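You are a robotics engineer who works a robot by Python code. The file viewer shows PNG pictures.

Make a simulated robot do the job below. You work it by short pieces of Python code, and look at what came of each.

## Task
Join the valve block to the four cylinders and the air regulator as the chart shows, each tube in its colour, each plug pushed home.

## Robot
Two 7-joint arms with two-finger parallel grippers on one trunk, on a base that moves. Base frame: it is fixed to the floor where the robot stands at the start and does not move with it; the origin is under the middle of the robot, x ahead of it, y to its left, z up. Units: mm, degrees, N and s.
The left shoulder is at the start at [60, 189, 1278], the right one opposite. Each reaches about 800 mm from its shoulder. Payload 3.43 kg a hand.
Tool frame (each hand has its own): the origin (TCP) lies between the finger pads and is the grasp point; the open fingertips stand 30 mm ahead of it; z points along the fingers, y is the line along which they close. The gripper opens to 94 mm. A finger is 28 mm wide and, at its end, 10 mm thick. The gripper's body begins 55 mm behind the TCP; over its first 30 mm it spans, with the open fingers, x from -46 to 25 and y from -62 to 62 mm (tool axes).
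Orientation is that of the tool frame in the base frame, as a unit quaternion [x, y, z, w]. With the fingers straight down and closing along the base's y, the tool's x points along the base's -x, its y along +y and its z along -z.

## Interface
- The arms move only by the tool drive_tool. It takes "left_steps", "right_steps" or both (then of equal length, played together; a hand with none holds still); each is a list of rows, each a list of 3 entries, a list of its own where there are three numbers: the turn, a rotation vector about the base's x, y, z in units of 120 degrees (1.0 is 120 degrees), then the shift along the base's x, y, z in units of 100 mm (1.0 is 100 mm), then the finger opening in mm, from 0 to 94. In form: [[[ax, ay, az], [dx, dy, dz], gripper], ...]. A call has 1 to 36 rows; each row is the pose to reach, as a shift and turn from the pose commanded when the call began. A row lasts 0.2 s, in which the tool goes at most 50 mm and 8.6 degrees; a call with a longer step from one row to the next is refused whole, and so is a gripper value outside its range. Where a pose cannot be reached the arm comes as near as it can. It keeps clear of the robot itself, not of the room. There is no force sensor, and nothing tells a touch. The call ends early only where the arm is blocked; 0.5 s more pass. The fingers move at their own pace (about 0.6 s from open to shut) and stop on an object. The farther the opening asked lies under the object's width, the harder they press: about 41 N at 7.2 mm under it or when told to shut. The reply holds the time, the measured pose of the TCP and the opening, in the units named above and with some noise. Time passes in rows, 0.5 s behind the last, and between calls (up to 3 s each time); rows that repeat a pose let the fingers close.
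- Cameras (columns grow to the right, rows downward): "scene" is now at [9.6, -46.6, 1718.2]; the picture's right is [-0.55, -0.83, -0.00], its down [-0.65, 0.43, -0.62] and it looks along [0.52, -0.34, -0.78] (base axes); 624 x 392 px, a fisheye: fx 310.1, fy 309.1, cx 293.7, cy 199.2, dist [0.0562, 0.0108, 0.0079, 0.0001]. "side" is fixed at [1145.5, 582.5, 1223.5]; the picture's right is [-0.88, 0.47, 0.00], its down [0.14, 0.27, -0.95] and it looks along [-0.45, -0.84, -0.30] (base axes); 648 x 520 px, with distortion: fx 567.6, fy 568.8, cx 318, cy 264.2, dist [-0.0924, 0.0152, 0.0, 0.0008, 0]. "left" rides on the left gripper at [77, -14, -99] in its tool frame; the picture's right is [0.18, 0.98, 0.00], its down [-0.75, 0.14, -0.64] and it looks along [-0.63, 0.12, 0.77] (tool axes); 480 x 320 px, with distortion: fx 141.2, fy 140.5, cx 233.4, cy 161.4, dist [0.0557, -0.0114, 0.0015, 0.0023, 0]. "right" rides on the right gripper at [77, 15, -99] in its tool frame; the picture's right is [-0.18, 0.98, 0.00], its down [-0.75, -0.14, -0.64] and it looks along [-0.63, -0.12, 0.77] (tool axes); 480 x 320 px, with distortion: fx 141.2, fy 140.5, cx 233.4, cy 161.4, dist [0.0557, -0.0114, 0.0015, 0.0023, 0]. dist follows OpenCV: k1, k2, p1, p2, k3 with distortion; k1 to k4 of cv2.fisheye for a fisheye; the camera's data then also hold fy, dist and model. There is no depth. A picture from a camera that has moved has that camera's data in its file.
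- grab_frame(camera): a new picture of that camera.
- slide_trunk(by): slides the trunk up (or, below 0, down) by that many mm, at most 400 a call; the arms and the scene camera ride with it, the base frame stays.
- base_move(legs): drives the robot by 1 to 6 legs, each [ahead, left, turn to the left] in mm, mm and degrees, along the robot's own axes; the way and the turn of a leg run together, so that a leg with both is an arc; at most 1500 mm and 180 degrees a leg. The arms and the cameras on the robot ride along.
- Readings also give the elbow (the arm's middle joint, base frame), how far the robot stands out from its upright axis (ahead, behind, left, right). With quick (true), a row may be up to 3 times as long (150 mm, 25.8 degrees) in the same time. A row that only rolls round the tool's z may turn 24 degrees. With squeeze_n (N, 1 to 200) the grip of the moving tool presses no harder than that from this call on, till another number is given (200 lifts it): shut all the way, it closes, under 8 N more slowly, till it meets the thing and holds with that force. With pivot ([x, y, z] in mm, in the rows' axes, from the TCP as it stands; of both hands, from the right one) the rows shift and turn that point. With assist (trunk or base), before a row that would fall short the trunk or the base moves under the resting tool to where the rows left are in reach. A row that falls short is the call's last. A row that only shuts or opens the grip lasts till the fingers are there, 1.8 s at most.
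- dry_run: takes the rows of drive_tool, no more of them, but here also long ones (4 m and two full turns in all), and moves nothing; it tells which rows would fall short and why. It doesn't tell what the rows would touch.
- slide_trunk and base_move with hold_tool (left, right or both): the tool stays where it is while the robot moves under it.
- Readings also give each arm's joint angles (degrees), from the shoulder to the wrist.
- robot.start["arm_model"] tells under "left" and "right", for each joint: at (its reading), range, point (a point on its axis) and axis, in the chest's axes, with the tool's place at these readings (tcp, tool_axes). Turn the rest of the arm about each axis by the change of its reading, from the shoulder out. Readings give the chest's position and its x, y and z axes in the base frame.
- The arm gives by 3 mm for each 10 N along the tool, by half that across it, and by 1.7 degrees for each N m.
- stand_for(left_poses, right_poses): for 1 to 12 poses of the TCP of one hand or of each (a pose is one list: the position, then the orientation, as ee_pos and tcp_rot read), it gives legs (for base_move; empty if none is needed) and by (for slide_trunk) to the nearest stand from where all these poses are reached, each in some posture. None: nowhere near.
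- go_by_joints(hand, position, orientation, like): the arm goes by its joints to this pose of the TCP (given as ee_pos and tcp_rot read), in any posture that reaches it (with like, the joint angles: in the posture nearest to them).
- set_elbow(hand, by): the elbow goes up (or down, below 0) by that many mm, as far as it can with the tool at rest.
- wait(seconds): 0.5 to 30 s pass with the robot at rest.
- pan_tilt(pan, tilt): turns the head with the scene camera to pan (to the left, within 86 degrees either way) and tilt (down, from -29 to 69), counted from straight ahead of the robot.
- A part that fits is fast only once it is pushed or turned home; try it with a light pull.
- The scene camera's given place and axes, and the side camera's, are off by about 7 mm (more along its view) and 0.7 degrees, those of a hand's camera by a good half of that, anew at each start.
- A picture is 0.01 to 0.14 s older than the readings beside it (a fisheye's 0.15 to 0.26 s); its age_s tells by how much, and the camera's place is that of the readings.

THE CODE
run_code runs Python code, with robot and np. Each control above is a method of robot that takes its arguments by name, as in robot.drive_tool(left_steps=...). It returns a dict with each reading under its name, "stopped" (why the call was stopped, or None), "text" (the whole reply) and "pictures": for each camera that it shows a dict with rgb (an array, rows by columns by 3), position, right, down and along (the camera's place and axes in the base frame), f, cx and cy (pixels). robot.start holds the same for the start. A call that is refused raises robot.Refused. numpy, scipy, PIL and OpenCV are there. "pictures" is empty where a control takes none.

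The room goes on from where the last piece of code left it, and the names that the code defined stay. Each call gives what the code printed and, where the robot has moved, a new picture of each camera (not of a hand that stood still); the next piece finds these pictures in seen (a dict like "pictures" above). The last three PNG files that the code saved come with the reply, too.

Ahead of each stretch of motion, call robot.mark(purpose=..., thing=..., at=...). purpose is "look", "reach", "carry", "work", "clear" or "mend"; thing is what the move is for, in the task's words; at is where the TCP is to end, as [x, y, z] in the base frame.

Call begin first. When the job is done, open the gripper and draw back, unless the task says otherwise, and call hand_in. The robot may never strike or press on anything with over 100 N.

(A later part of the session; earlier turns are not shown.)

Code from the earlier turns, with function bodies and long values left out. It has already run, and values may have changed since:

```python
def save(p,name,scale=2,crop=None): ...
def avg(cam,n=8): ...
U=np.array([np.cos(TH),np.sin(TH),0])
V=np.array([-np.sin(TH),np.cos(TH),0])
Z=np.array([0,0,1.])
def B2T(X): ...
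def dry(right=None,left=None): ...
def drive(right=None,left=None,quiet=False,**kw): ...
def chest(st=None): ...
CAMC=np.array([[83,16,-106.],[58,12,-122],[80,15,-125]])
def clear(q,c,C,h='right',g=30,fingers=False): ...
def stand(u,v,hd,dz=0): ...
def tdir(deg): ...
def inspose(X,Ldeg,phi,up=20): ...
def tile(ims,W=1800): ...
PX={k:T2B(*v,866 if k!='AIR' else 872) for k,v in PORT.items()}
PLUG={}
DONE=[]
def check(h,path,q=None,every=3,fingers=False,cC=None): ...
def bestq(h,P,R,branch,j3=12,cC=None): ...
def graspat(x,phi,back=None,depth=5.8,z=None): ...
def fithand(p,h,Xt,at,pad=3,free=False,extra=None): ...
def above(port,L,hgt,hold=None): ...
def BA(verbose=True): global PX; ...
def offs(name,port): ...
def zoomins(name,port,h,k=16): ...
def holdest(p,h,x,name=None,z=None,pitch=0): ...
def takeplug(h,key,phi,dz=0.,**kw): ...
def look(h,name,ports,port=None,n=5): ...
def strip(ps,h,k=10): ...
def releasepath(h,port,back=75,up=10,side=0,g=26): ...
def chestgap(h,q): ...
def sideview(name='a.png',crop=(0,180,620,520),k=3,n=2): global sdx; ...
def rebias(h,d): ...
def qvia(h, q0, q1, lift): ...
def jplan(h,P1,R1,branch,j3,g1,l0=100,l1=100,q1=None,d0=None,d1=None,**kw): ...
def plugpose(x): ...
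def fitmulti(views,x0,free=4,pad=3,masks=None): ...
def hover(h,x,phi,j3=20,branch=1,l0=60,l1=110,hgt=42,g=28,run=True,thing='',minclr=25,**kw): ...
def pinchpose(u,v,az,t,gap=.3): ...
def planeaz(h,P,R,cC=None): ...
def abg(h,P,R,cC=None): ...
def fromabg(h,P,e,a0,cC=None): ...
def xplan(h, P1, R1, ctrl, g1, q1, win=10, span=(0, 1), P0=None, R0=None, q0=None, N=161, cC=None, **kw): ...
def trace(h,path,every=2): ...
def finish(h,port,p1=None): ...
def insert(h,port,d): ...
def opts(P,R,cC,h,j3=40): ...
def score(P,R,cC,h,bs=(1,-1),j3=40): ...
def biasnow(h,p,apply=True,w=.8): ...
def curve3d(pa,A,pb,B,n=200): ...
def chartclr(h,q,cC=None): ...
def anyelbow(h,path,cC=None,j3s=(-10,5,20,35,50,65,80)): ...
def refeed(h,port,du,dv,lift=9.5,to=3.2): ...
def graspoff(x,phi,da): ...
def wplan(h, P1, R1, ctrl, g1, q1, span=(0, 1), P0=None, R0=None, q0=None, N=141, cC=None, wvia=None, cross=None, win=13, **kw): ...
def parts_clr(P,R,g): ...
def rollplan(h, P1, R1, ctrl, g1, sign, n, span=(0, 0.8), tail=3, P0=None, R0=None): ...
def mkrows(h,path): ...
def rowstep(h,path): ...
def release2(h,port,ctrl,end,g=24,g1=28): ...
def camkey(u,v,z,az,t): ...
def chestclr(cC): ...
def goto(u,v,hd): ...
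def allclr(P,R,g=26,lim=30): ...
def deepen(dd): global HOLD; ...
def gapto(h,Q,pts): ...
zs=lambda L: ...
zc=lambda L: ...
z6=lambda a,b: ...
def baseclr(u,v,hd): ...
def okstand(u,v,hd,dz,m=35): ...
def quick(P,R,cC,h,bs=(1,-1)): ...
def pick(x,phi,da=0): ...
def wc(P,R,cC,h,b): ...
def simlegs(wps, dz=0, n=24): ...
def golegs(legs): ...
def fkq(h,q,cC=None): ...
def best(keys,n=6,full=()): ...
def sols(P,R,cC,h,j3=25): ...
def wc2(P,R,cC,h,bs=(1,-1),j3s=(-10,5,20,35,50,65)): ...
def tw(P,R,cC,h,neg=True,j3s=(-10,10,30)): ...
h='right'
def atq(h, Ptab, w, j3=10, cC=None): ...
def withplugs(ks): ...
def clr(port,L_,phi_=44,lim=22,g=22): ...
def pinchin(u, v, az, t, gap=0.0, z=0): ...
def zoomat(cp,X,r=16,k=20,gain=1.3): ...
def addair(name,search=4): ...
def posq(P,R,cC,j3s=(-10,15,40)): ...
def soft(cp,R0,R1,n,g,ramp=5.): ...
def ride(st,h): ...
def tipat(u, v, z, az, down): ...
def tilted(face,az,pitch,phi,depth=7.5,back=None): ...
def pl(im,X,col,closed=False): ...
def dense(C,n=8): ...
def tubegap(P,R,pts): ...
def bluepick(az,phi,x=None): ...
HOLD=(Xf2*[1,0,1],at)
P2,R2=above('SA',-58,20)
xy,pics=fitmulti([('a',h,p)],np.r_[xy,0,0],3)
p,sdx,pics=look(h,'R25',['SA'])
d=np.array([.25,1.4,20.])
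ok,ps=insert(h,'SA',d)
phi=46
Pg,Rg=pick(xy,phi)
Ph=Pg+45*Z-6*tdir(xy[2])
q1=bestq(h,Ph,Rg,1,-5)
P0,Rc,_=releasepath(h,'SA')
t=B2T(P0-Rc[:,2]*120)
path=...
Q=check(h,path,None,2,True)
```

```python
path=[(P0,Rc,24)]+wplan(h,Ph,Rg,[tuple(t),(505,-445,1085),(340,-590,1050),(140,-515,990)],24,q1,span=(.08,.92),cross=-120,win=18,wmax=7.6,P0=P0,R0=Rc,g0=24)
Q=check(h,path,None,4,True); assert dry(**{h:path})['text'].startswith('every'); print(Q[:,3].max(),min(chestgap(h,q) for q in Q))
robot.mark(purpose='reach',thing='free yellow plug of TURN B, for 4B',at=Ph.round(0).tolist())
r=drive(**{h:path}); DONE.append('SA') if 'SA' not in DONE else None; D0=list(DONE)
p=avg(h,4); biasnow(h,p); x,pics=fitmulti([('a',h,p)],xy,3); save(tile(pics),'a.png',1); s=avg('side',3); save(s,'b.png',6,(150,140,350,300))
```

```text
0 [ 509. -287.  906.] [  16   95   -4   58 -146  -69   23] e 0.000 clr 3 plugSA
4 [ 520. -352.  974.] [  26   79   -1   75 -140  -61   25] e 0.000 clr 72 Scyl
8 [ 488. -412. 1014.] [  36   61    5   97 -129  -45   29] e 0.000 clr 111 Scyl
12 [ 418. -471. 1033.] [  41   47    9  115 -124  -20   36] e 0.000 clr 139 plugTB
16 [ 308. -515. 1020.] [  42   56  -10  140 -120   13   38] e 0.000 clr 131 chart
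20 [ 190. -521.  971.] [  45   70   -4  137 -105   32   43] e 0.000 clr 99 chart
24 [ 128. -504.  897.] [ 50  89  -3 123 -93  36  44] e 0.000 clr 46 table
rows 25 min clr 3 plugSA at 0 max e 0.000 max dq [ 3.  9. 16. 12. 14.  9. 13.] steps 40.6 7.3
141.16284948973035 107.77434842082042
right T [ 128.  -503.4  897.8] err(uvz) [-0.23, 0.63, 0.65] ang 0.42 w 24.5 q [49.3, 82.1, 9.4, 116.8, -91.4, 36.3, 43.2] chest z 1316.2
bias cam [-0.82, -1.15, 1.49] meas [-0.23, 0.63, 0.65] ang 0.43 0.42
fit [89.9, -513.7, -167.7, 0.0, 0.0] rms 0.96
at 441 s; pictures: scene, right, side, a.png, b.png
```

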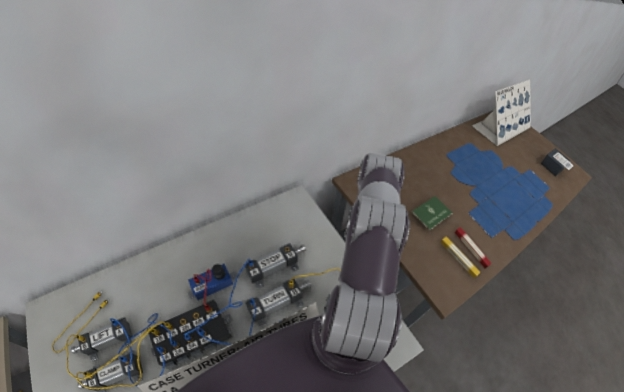

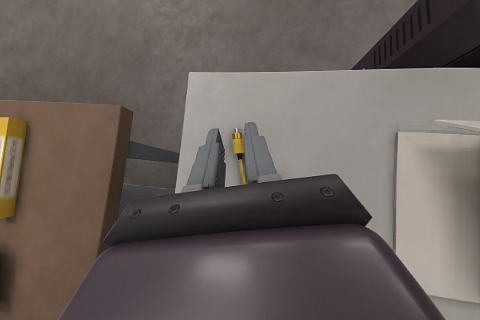

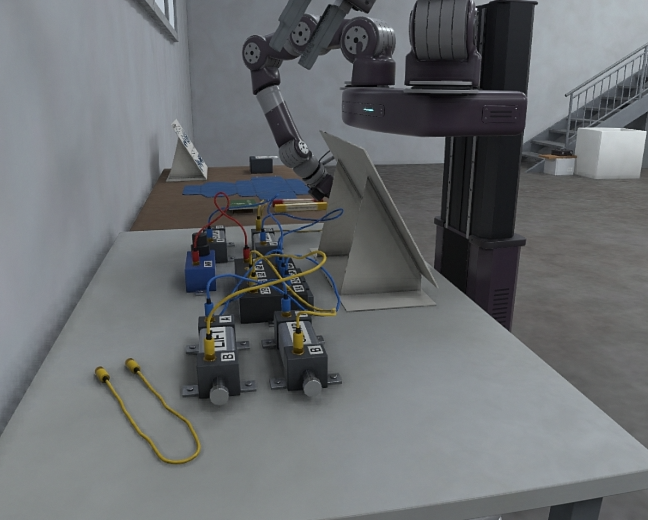

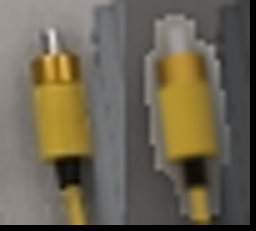

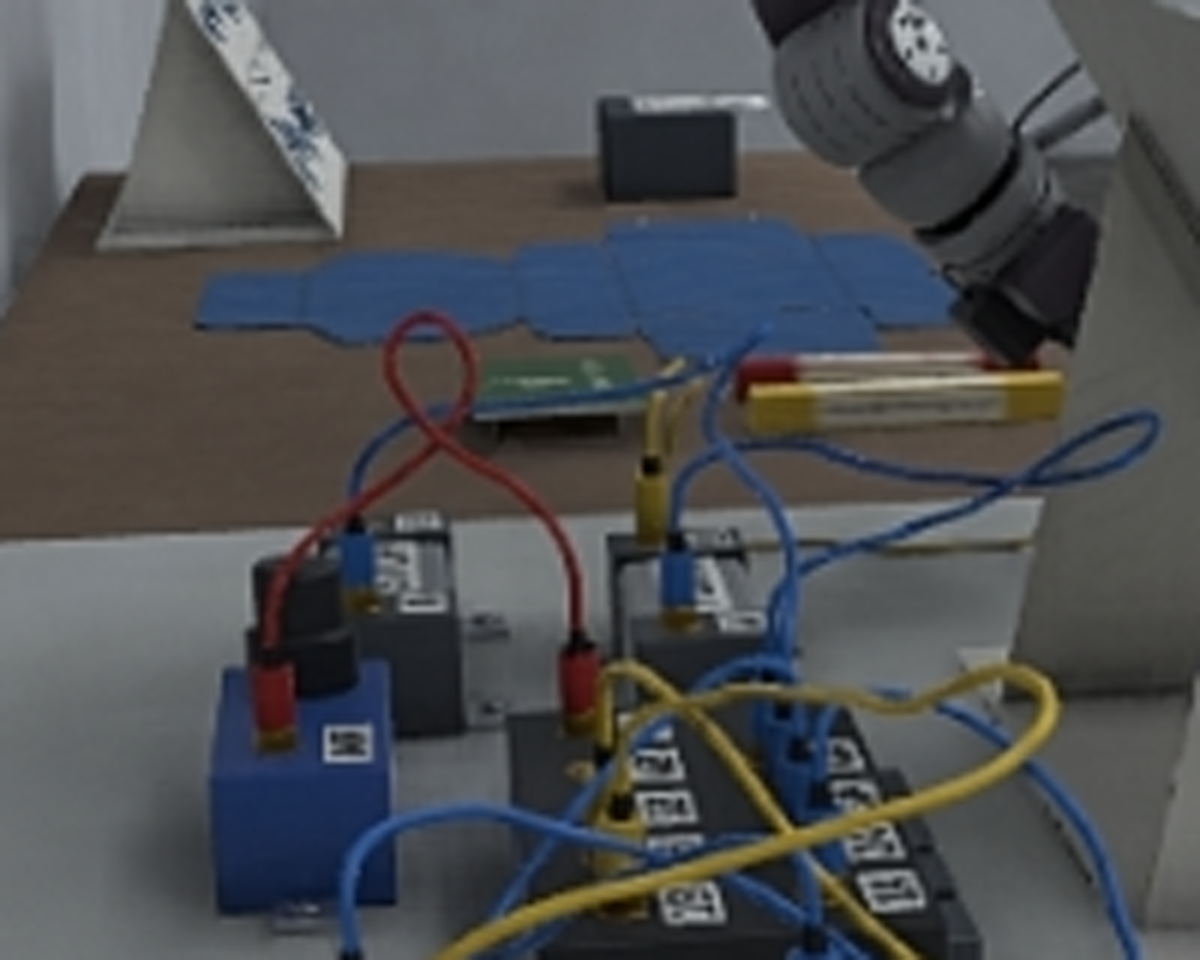

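```python
for ph_ in (43,46):
    for L in (15,22,30,38): print(ph_,L,clr('4B',L,ph_,30))
for st in [(38,200,4,45),(38,240,4,45)]:
    cC=stand(*st); print(st,okstand(*st),round(chestclr(cC)),np.round(baseclr(*st[:3])))
    for L in (15,22,30): print('   4B',L,sols(*inspose(PX['4B'],L,44,-5),cC,h,-10))
    for L in (15,22,30): print('   3B',L,sols(*inspose(PX['3B'],L,44,-5),cC,h,-10))
xo=graspoff(x,44,0); PLUG['tmp']=xo
robot.mark(purpose='reach',thing='free yellow plug of TURN B, for 4B',at=graspat(xo,44)[0].round(0).tolist())
p=takeplug(h,'tmp',44,dz=-.4); del PLUG['tmp']
HOLD,pic=holdest(p,h,xo); HOLD=(HOLD[0]*[1,0,1],HOLD[1]); save(pic,'a.png',1)
```

```text
43 15 {'table': 29, 'air': 18, 'plugAIR': 9, 'plugP': 15}
43 22 {'table': 29, 'air': 17, 'plugAIR': 20, 'plugP': 15}
43 30 {'table': 29, 'air': 20, 'plug2B': 25, 'plugP': 15}
43 38 {'table': 29, 'air': 23, 'plug2B': 17, 'plugP': 16}
46 15 {'table': 28, 'air': 16, 'plugAIR': 9, 'plugP': 15}
46 22 {'table': 28, 'air': 15, 'plugAIR': 19, 'plugP': 15}
46 30 {'table': 28, 'air': 18, 'plug2B': 25, 'plugP': 15}
46 38 {'table': 28, 'air': 23, 'plug2B': 15, 'plugP': 17}
(38, 200, 4, 45) True 52 [80. 39.]
   4B 15 --
   4B 22 --
   4B 30 [1, 102, -12, 65, 160, -67, -12] tw 147 c24plug2B g146
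   3B 15 --
   3B 22 --
   3B 30 [-4, 103, -12, 63, 164, -69, -10] tw 153 c24plug1B g136
(38, 240, 4, 45) True 57 [41. 39.]
   4B 15 --
   4B 22 [9, 104, -12, 60, 161, -70, -13] tw 147 c19plugAIR g153
   4B 30 [6, 102, -12, 65, 156, -66, -14] tw 141 c24plug2B g153
   3B 15 --
   3B 22 --
   3B 30 [1, 102, -12, 65, 160, -67, -12] tw 148 c24plug1B g145
right T [ 123.2 -505.5  851.1] err(uvz) [0.31, 1.03, -0.25] ang 0.33 w 12.9 q [49.6, 91.7, 8.1, 106.6, -86.3, 37.7, 38.0] chest z 1316.2
from table: face [5.3, -1.11, 42.27] phi 43.7 yaw 0.1 depth 5.3 foot s -22.0 front corner s -3.1
in hand face [5.08, 0.63, 42.04] phi 43.7 yaw 0.0 depth 5.3 foot s -21.7 front corner s -2.8 x [-0.32, 0.63] e 7.9
at 443 s; pictures: scene, right, side, a.png
```

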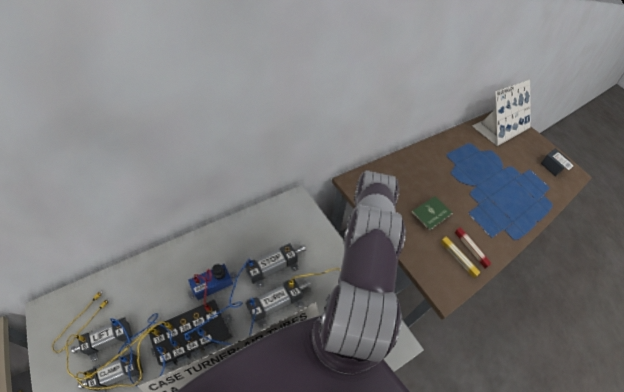

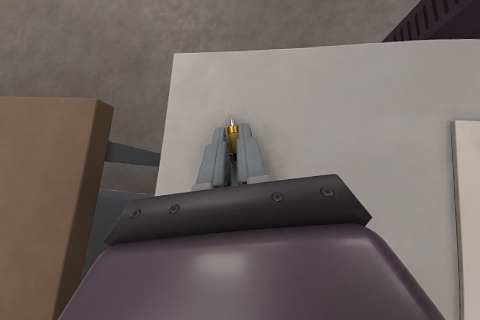

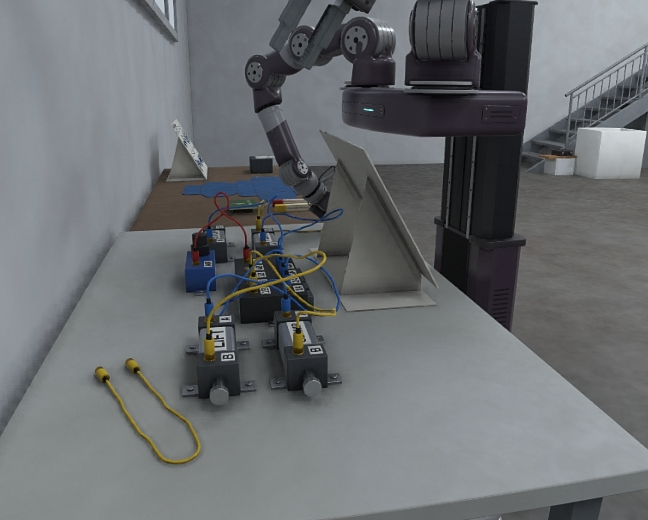

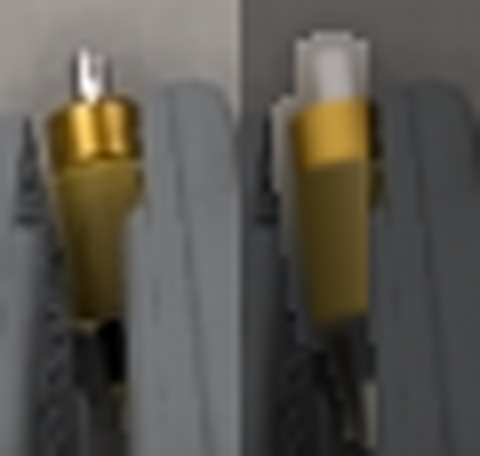

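```python
for tgt,w in [((350,-390,1090),(45,32,30)),((350,-390,1090),(60,30,25)),((355,-390,1090),(70,28,20))]:
    P1,R1,q1=atq(h,tgt,w,0); a=R1@HOLD[1]; print(q1.round(0),'plug',np.round([a@U,a@V,a[2]],2),'z',np.round([R1[:,2]@U,R1[:,2]@V,R1[2,2]],2),clear(q1,*chest(),h),chestgap(h,q1))
P1,R1,q1=atq(h,(355,-390,1090),(60,32,25),0)
path=wplan(h,P1,R1,[(125,-507,960),(230,-560,1060),(345,-500,1095)],0,q1,span=(.08,1),wvia=[(4,-40,34,36),(0,10,32,30)],wmax=7.6)
Q=check(h,path,None,2,True); print(dry(**{h:path})['text'][:200], min(chestgap(h,q) for q in Q),rowstep(h,path),Q[:,3].max()); anyelbow(h,path[3::3])
for P,R,g in path[::2]:
    a=R@HOLD[1]; print(B2T(P+R@HOLD[0]).round(0),np.round([a@U,a@V,a[2]],2),'cam',B2T(P+R@CAMC[0]).round(0))
```

```text
[ 40.  40.   0. 133.  45.  32.  30.] plug [ 0.2  0.9 -0.3] z [-0.   0.5 -0.9] (np.float64(103.26481831006191), 'chart') 139.0696508776308
[ 43.  40.   0. 137.  60.  30.  25.] plug [ 0.4  0.8 -0.3] z [ 0.1  0.5 -0.9] (np.float64(95.9261871635583), 'chart') 131.01759628105575
[ 42.  39.   0. 140.  70.  28.  20.] plug [ 0.5  0.8 -0.3] z [ 0.2  0.4 -0.9] (np.float64(93.52961705288448), 'chart') 131.70304488853088
0 [ 124. -507.  866.] [ 50  89   8 109 -86  38  37] e 0.000 clr 15 table
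2 [ 140. -513.  922.] [ 49  79   6 117 -77  37  37] e 0.000 clr 70 table
4 [ 160. -518.  957.] [ 50  72   3 121 -64  36  37] e 0.000 clr 105 table
6 [ 181. -521.  984.] [ 50  67   0 123 -52  35  37] e 0.000 clr 112 chart
8 [ 202. -521. 1006.] [ 52  62  -2 124 -40  34  36] e 0.000 clr 108 chart
10 [ 224. -519. 1025.] [ 53  58  -5 125 -26  33  35] e 0.000 clr 110 chart
12 [ 248. -514. 1043.] [ 54  54  -6 127 -12  32  33] e 0.000 clr 121 chart
14 [ 274. -505. 1059.] [ 55  51  -7 128   3  32  31] e 0.000 clr 139 chart
16 [ 300. -489. 1073.] [ 55  48  -8 130  19  32  29] e 0.000 clr 139 chart
18 [ 328. -461. 1085.] [ 53  45  -7 133  37  32  27] e 0.000 clr 129 chart
20 [ 353. -404. 1090.] [ 45  43  -5 138  57  32  25] e 0.000 clr 107 chart
21 [ 355. -390. 1090.] [ 43  43  -4 138  60  32  25] e 0.000 clr 100 chart
rows 22 min clr 15 table at 0 max e 0.000 max dq [ 5.  6.  2.  5. 11.  1.  1.] steps 33.0 7.3
every row is in reach 92.04272011069575 7.721008869104979 138.39672100235603
chart/wall clr by elbow {-10: 88, 5: 88, 20: 88, 35: 88, 50: 88, 65: 88, 80: 88}
[  91. -514.  840.] [-1.  -0.2 -0. ] cam [ 139. -488.  999.]
[ 106. -518.  897.] [-1.  -0.1 -0. ] cam [ 157. -484. 1054.]
[ 127. -518.  931.] [-1.   0.1 -0.1] cam [ 178. -478. 1086.]
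[ 150. -517.  955.] [-0.9  0.3 -0.1] cam [ 202. -472. 1109.]
[ 175. -513.  975.] [-0.8  0.5 -0.2] cam [ 226. -467. 1128.]
[ 202. -507.  992.] [-0.7  0.7 -0.3] cam [ 253. -464. 1146.]
[ 232. -499. 1008.] [-0.5  0.8 -0.4] cam [ 280. -462. 1164.]
[ 264. -486. 1022.] [-0.2  0.9 -0.4] cam [ 309. -459. 1182.]
[ 297. -468. 1036.] [ 0.   0.9 -0.4] cam [ 337. -454. 1199.]
[ 332. -439. 1049.] [ 0.3  0.9 -0.4] cam [ 367. -442. 1213.]
[ 361. -380. 1056.] [ 0.4  0.8 -0.3] cam [ 396. -403. 1219.]
at 443 s; pictures: scene, side
```

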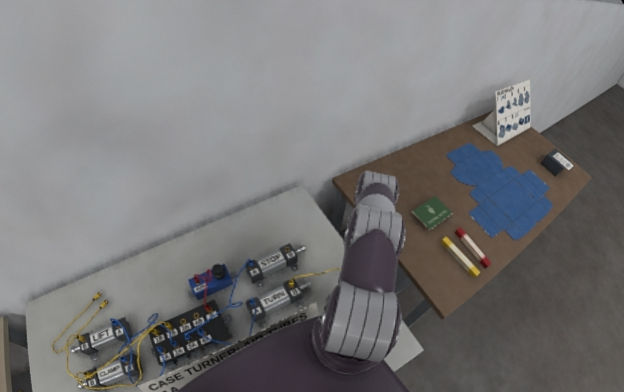

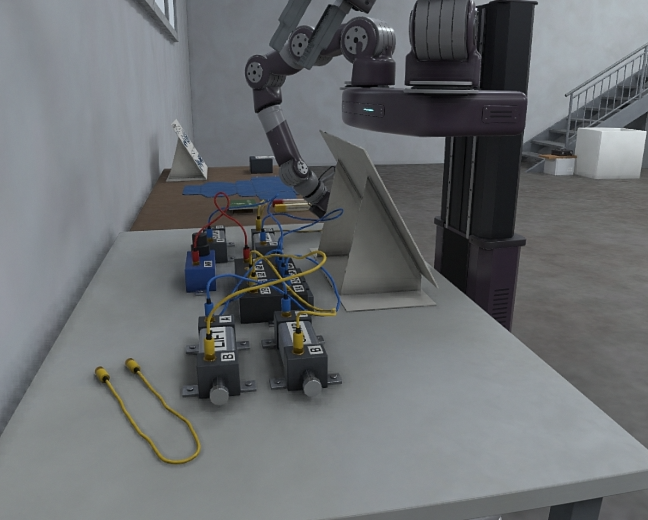

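```python
robot.mark(purpose='carry',thing='yellow plug to 4B',at=above('4B',32,20)[0].round(0).tolist())
r=drive(**{h:path}); s=avg('side',4); sc=avg('scene',4); p=avg(h,3)
save(s,'a.png',7,(190,110,360,270)); save(sc,'b.png',6,(180,200,400,370)); print(chestclr(chest()))
```

```text
right T [ 354.9 -388.  1090.2] err(uvz) [-0.09, 2.02, 0.22] ang 0.24 w 12.9 q [42.7, 39.2, 2.4, 135.6, 60.7, 31.8, 24.6] chest z 1316.2
42.11660349004678
at 448 s; pictures: scene, right, side, a.png, b.png
```

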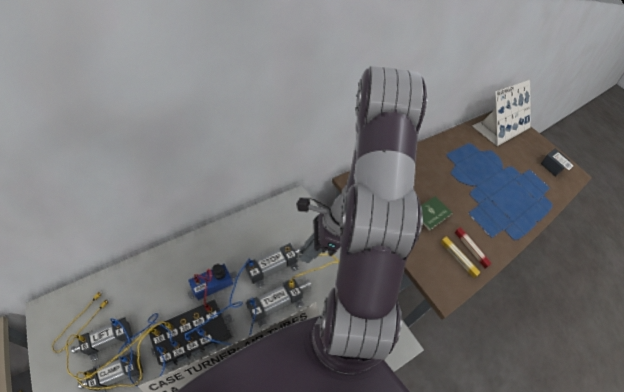

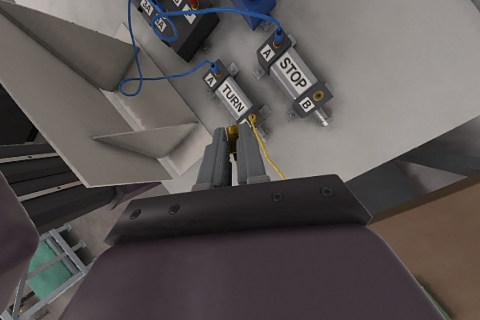

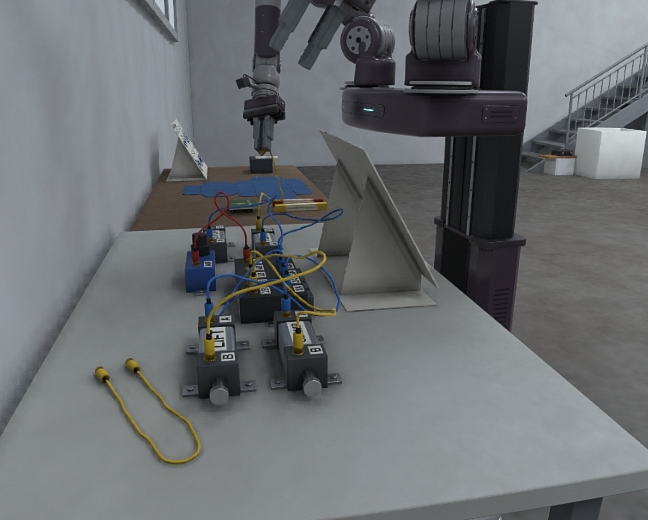

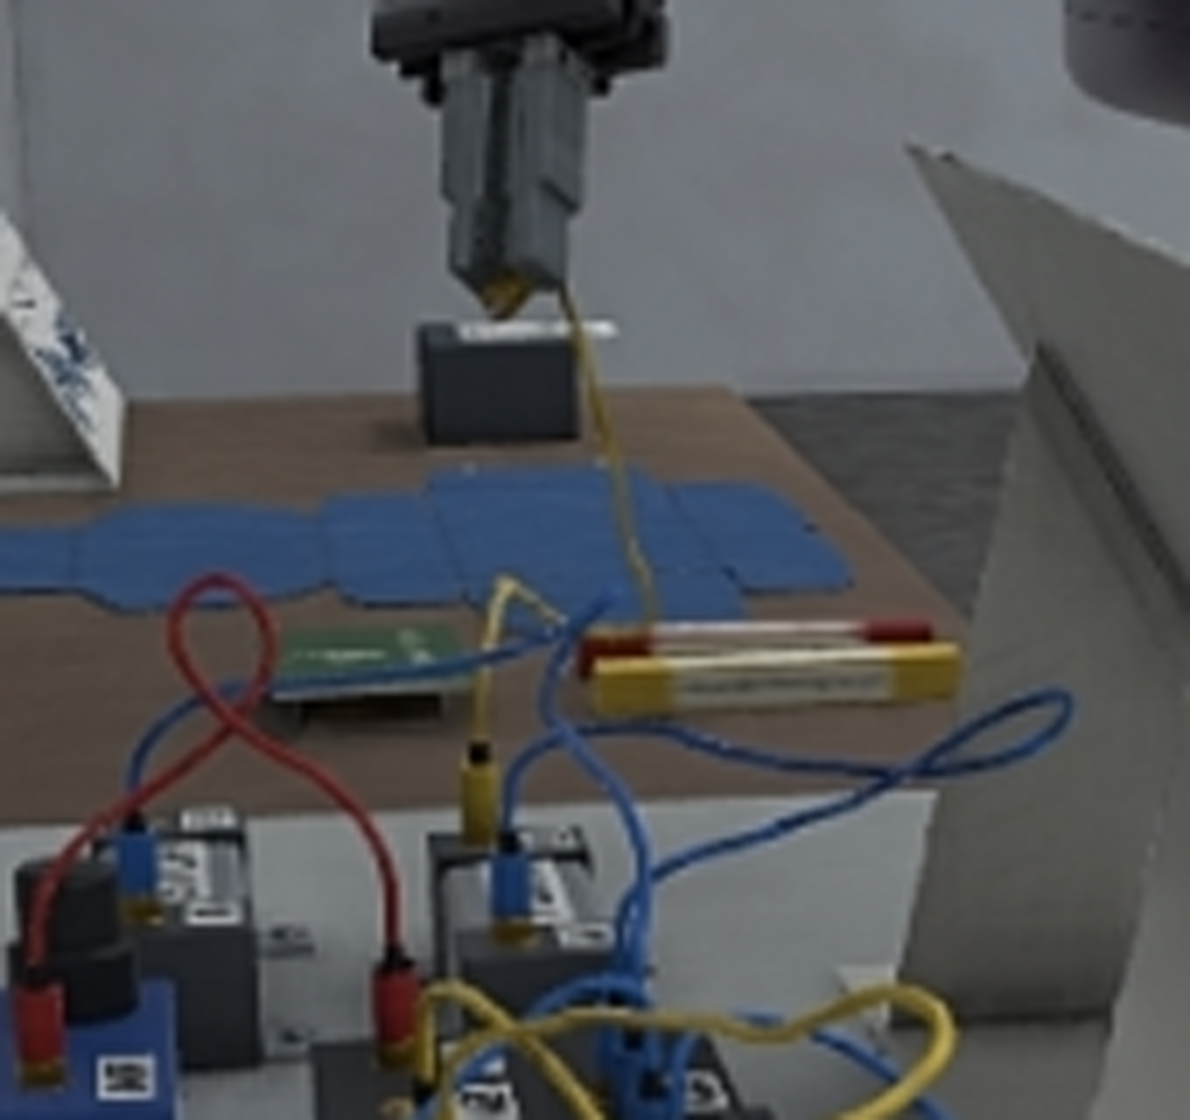

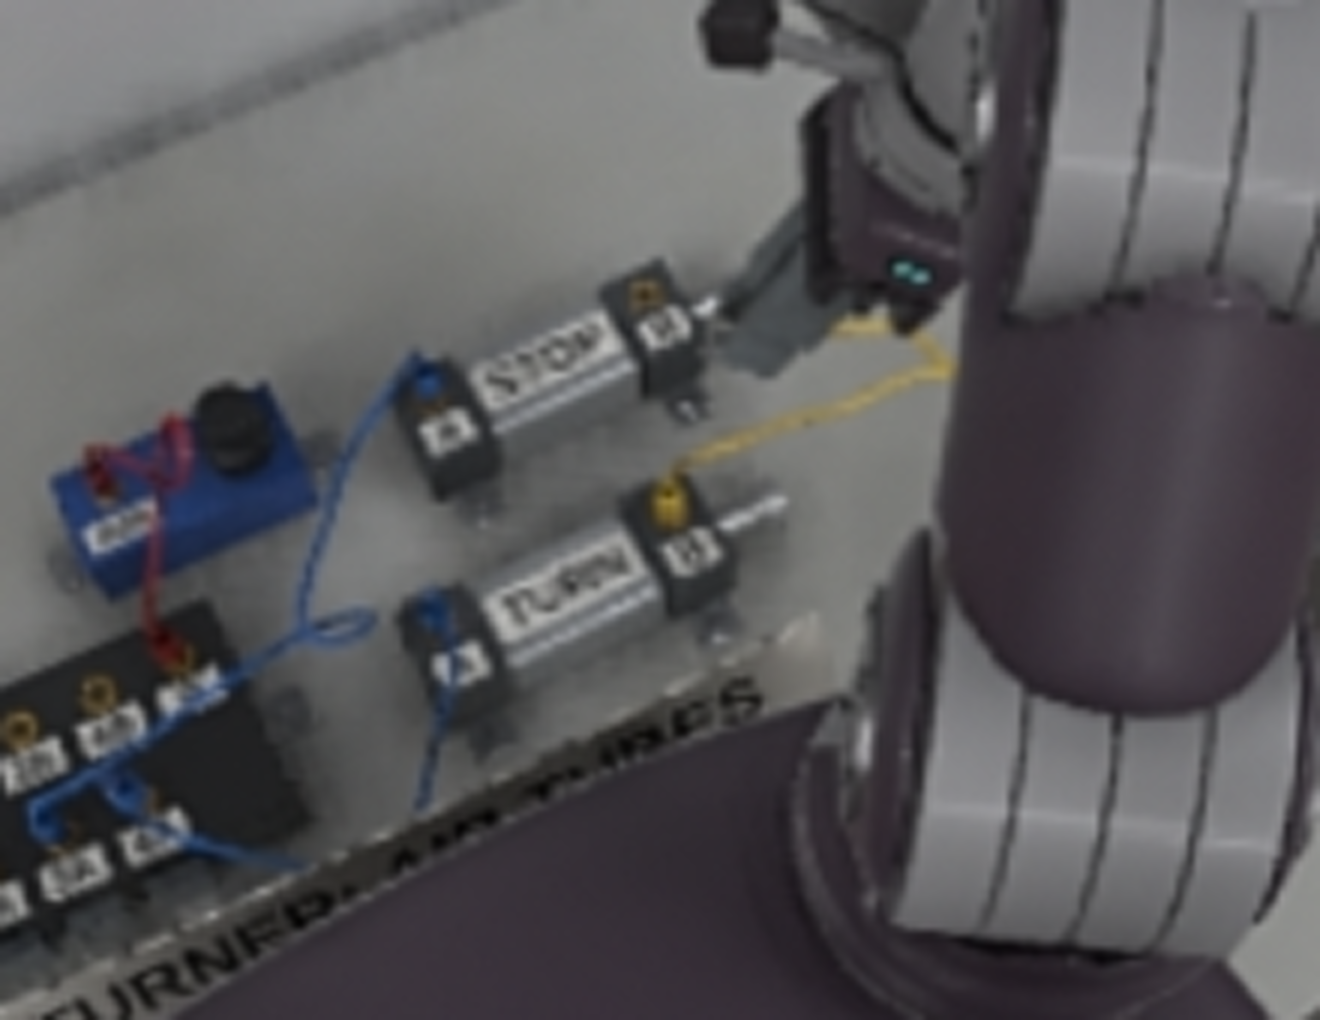

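```python
ST3=(37,222,4.5,37); legs,rec=simlegs([ST3[:3]],37)
robot.mark(purpose='carry',thing='yellow plug to 4B',at=above('4B',32,20)[0].round(0).tolist())
r=golegs(legs); s=avg('side',4); sc=avg('scene',4); p=avg(h,3)
save(s,'a.png',7,(180,110,360,300)); save(sc,'b.png',6,(210,190,430,350))
```

```text
legs [[29.3, 355.2, -0.1]] min leg/col/chest [58. 39. 43.]
(np.float64(41.3), np.float64(218.7), 4.3, 1316.3) None [ 357.  -34. 1091.   60.   29.   10.] [ 383.  720. 1274.   98.  -11.  -29.]
at 451 s; pictures: scene, right, left, side, a.png, b.png
```

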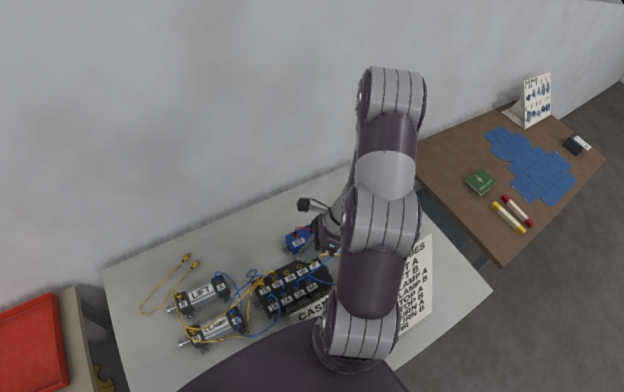

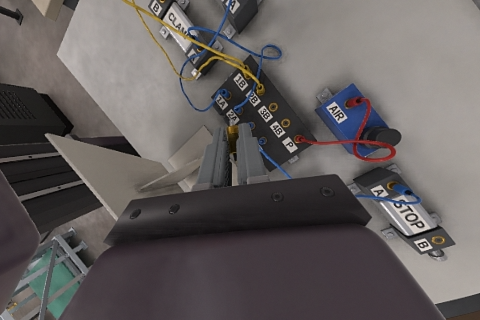

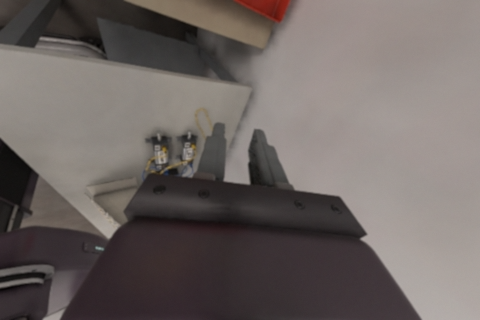

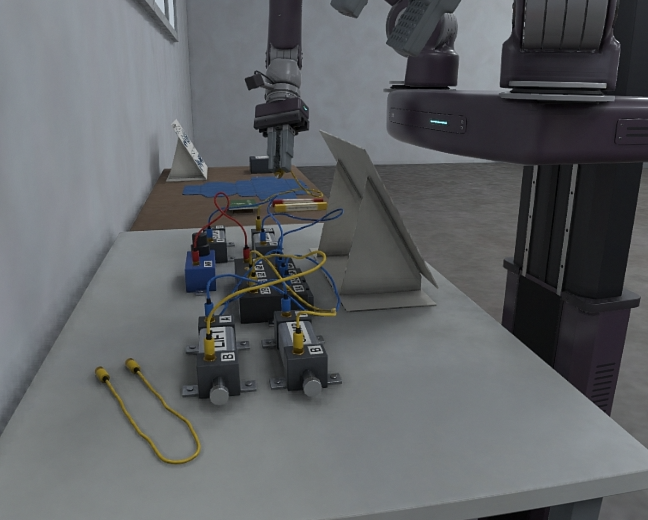

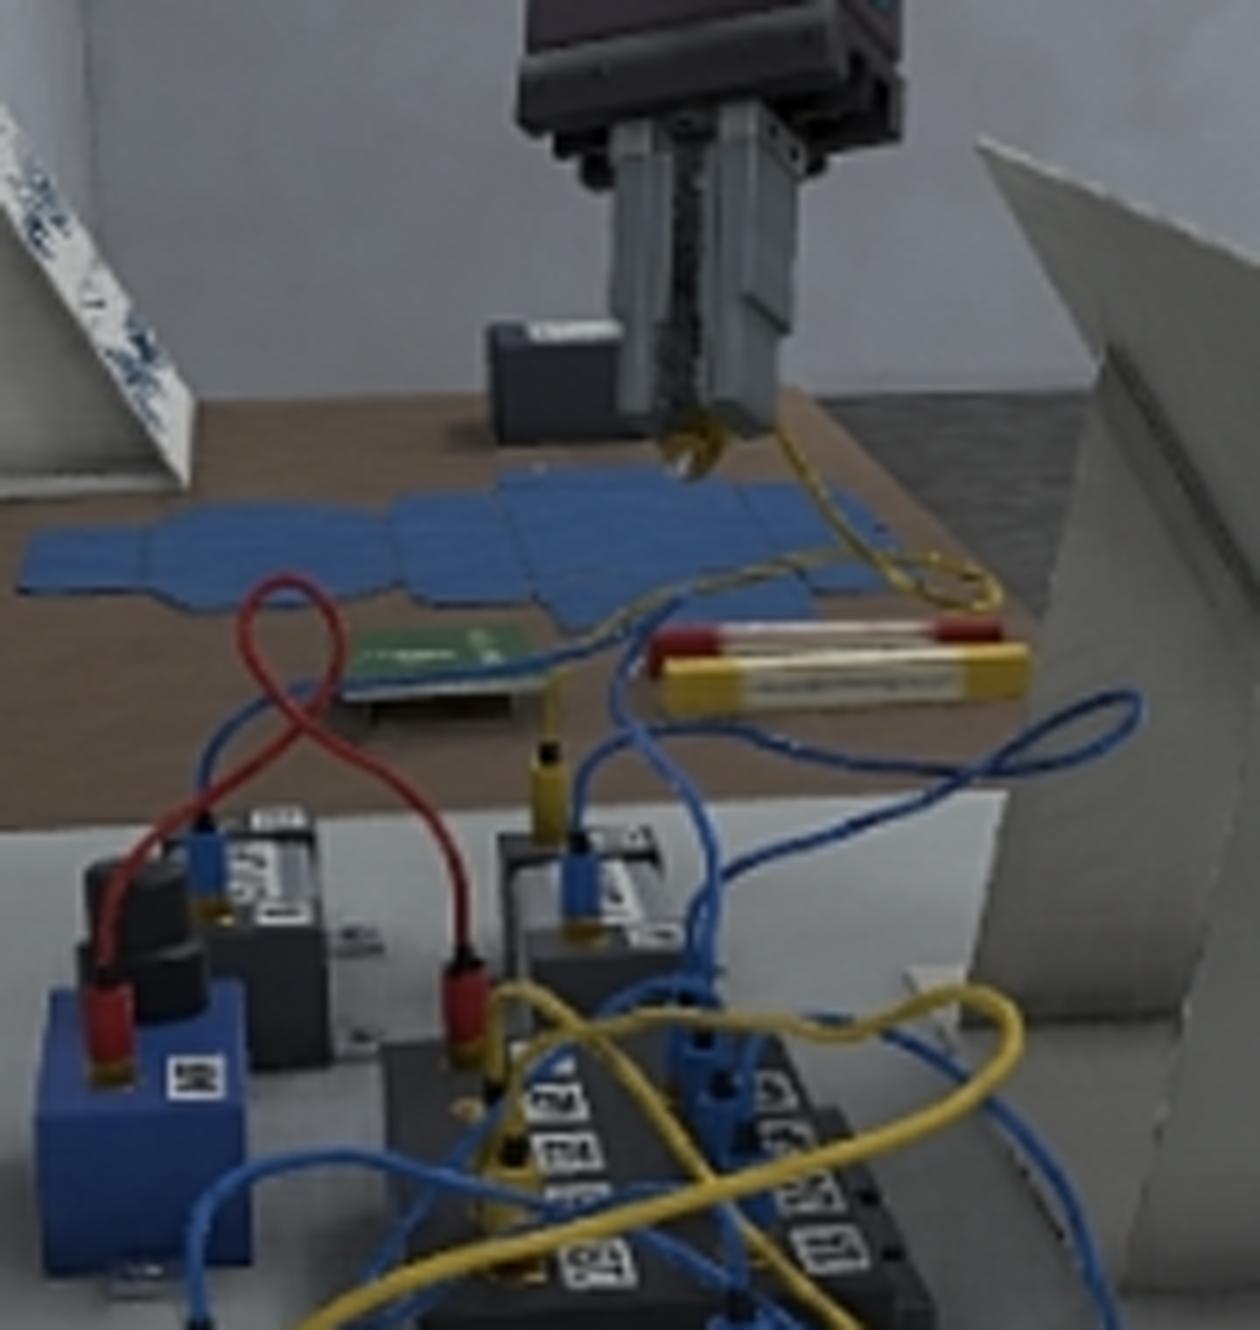

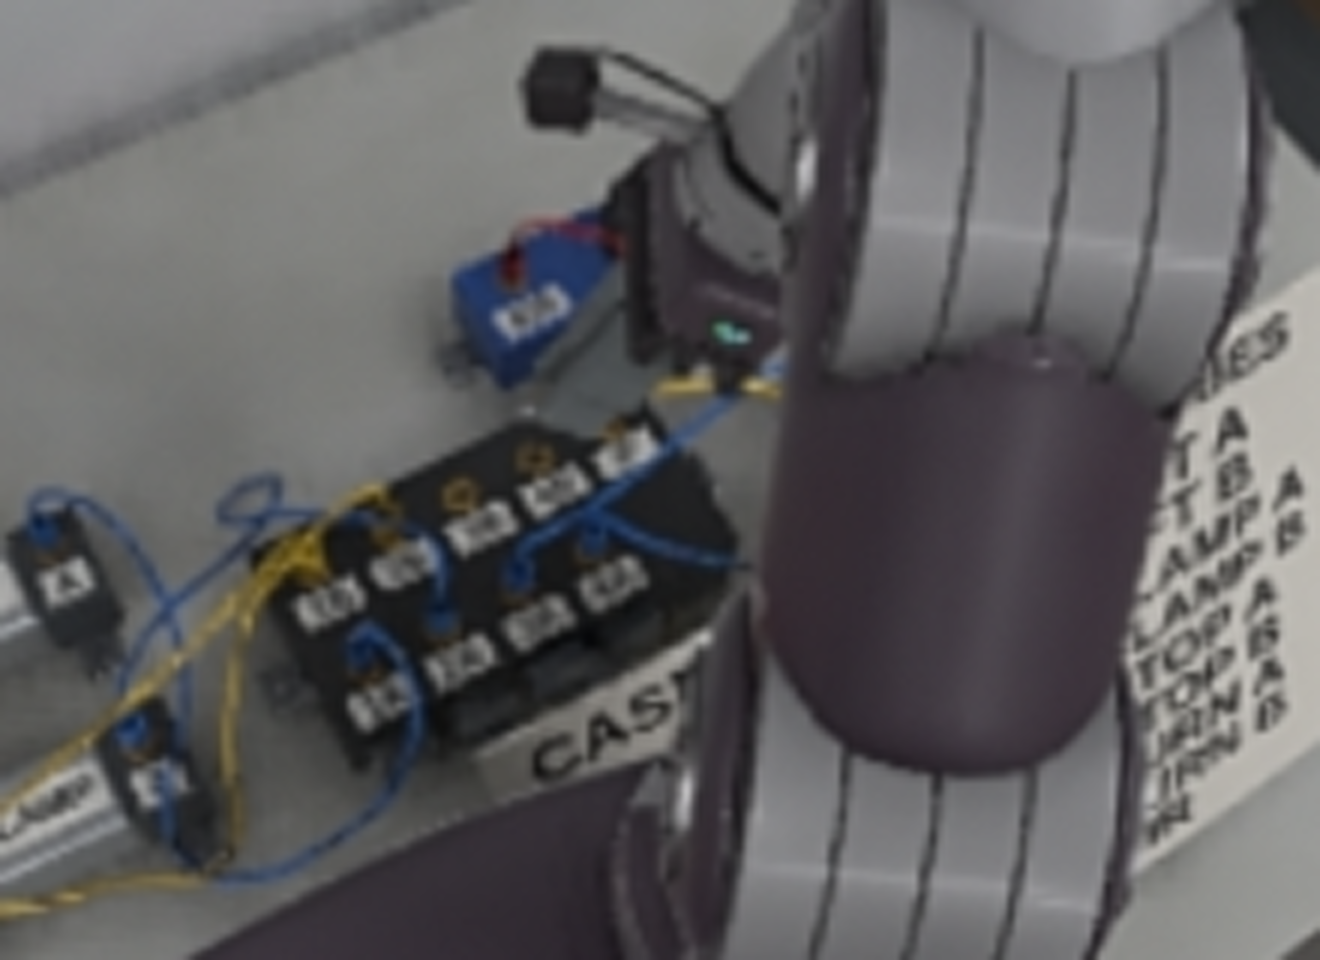

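```python
P2,R2=above('4B',32,20); q2=bestq(h,P2,R2,-1,-8); print(q2.round(0),B2T(P2),sols(*above('4B',32,-6),chest(),h,-10))
path=wplan(h,P2,R2,[(420,-22,1075),(455,-20,1020)],0,q2,span=(0,.9),wvia=[(0,95,15,10),(-5,112,-17,3)],wmax=7.6)
Q=check(h,path,None,2,True); print(dry(**{h:path})['text'][:200], min(chestgap(h,q) for q in Q),rowstep(h,path))
for P,R,g in path[::2]:
    a=R@HOLD[1]; print(B2T(P+R@HOLD[0]).round(0),np.round([a@U,a@V,a[2]],2),'cam',B2T(P+R@CAMC[0]).round(0))
```

```text
[  4.  89.  -8.  78. 156. -63. -12.] [444.6 -30.7 924. ] [4, 96, -12, 75, 156, -63, -12] tw 143 c35plug2B g164
0 [ 368.  -32. 1088.] [ 41  39   3 135  66  31  23] e 0.000 clr 81 chart
2 [ 398.  -27. 1072.] [ 31  37   7 133  87  20  15] e 0.000 clr 108 chart
4 [ 413.  -25. 1059.] [ 20  39   6 131  92   6  17] e 0.000 clr 125 plug4A
6 [ 421.  -24. 1048.] [ 11  51 -13 137 108  -8   5] e 0.000 clr 119 plug4A
8 [ 430.  -24. 1034.] [  3  58 -13 130 116 -23   1] e 0.000 clr 109 plug2B
10 [ 438.  -24. 1014.] [ -2  67 -14 118 129 -38  -3] e 0.000 clr 91 plugP
12 [444. -25. 989.] [ -2  77 -15 104 142 -51  -8] e 0.000 clr 69 plugP
14 [446. -27. 960.] [  2  86 -17  90 154 -61 -12] e 0.000 clr 47 plugP
16 [445. -31. 924.] [  4  93 -17  82 156 -63 -12] e 0.000 clr 23 valve
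rows 17 min clr 23 valve at 16 max e 0.000 max dq [ 6. 11. 19.  8. 12.  8. 10.] steps 22.6 7.0
every row is in reach 142.8391762457942 7.507909294367817
[ 376.   -8. 1053.] [ 0.5  0.8 -0.3] cam [ 410.  -32. 1216.]
[ 408.  -11. 1034.] [ 0.5  0.7 -0.5] cam [ 441.   -6. 1199.]
[ 420.  -18. 1018.] [ 0.5  0.6 -0.6] cam [ 462.   27. 1174.]
[ 425.  -26. 1006.] [ 0.3  0.5 -0.8] cam [ 473.   55. 1146.]
[429. -34. 993.] [ 0.2  0.3 -0.9] cam [ 488.   75. 1106.]
[432. -42. 976.] [ 0.2  0.1 -1. ] cam [ 513.   80. 1059.]
[430. -44. 954.] [ 0.1 -0.  -1. ] cam [ 541.   65. 1017.]
[426. -42. 926.] [ 0. -0. -1.] cam [564.  37. 981.]
[423. -44. 890.] [ 0. -0. -1.] cam [566.  26. 943.]
at 451 s; pictures: scene, side
```

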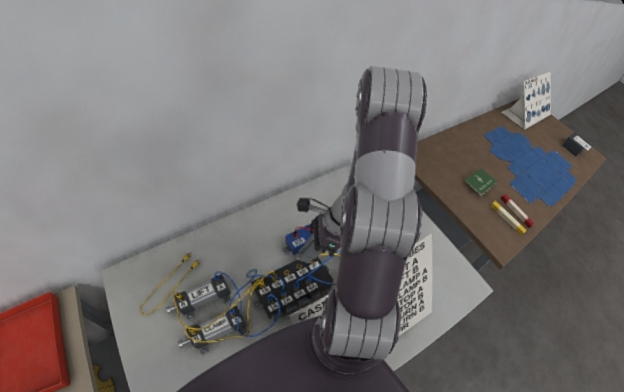

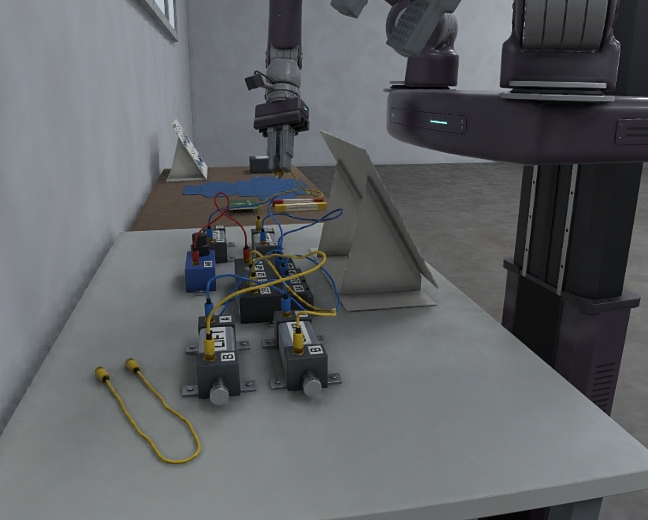

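```python
robot.mark(purpose='carry',thing='yellow plug to 4B',at=P2.round(0).tolist())
r=drive(**{h:path})
p,sdx,pics=look(h,'R26',['3B','4B']); BA(False); d=offs('R26','4B')
Xf,_,pic=fithand(p,h,HOLD[0],HOLD[1])
save(p,'a.png',3); save(sdx,'b.png',6,(150,160,350,320)); save(zoomins('R26','4B',h),'c.png',1)
```

```text
right T [444.9 -31.5 924.5] err(uvz) [0.3, -0.79, 0.46] ang 0.19 w 12.9 q [3.5, 90.3, -12.3, 81.5, 156.0, -61.6, -11.7] chest z 1316.1
R26 3B [424.   -0.3] amp 67 rel 0.11; R26 4B [423.6 -44.4] amp 69 rel 0.12; 
R26 pin-port (u,v) [-0.08, 0.39] face height 20.17 tilt [0.17, 0.05] VN [-0.23, 0.16, 0.07, -0.01, -0.02, -0.01]
in hand face [5.15, -0.26, 42.11] phi 43.7 yaw 0.0 depth 5.3 foot s -21.8 front corner s -2.9 x [0.1, -0.26] e 4.9
at 455 s; pictures: scene, right, side, a.png, b.png, c.png
```

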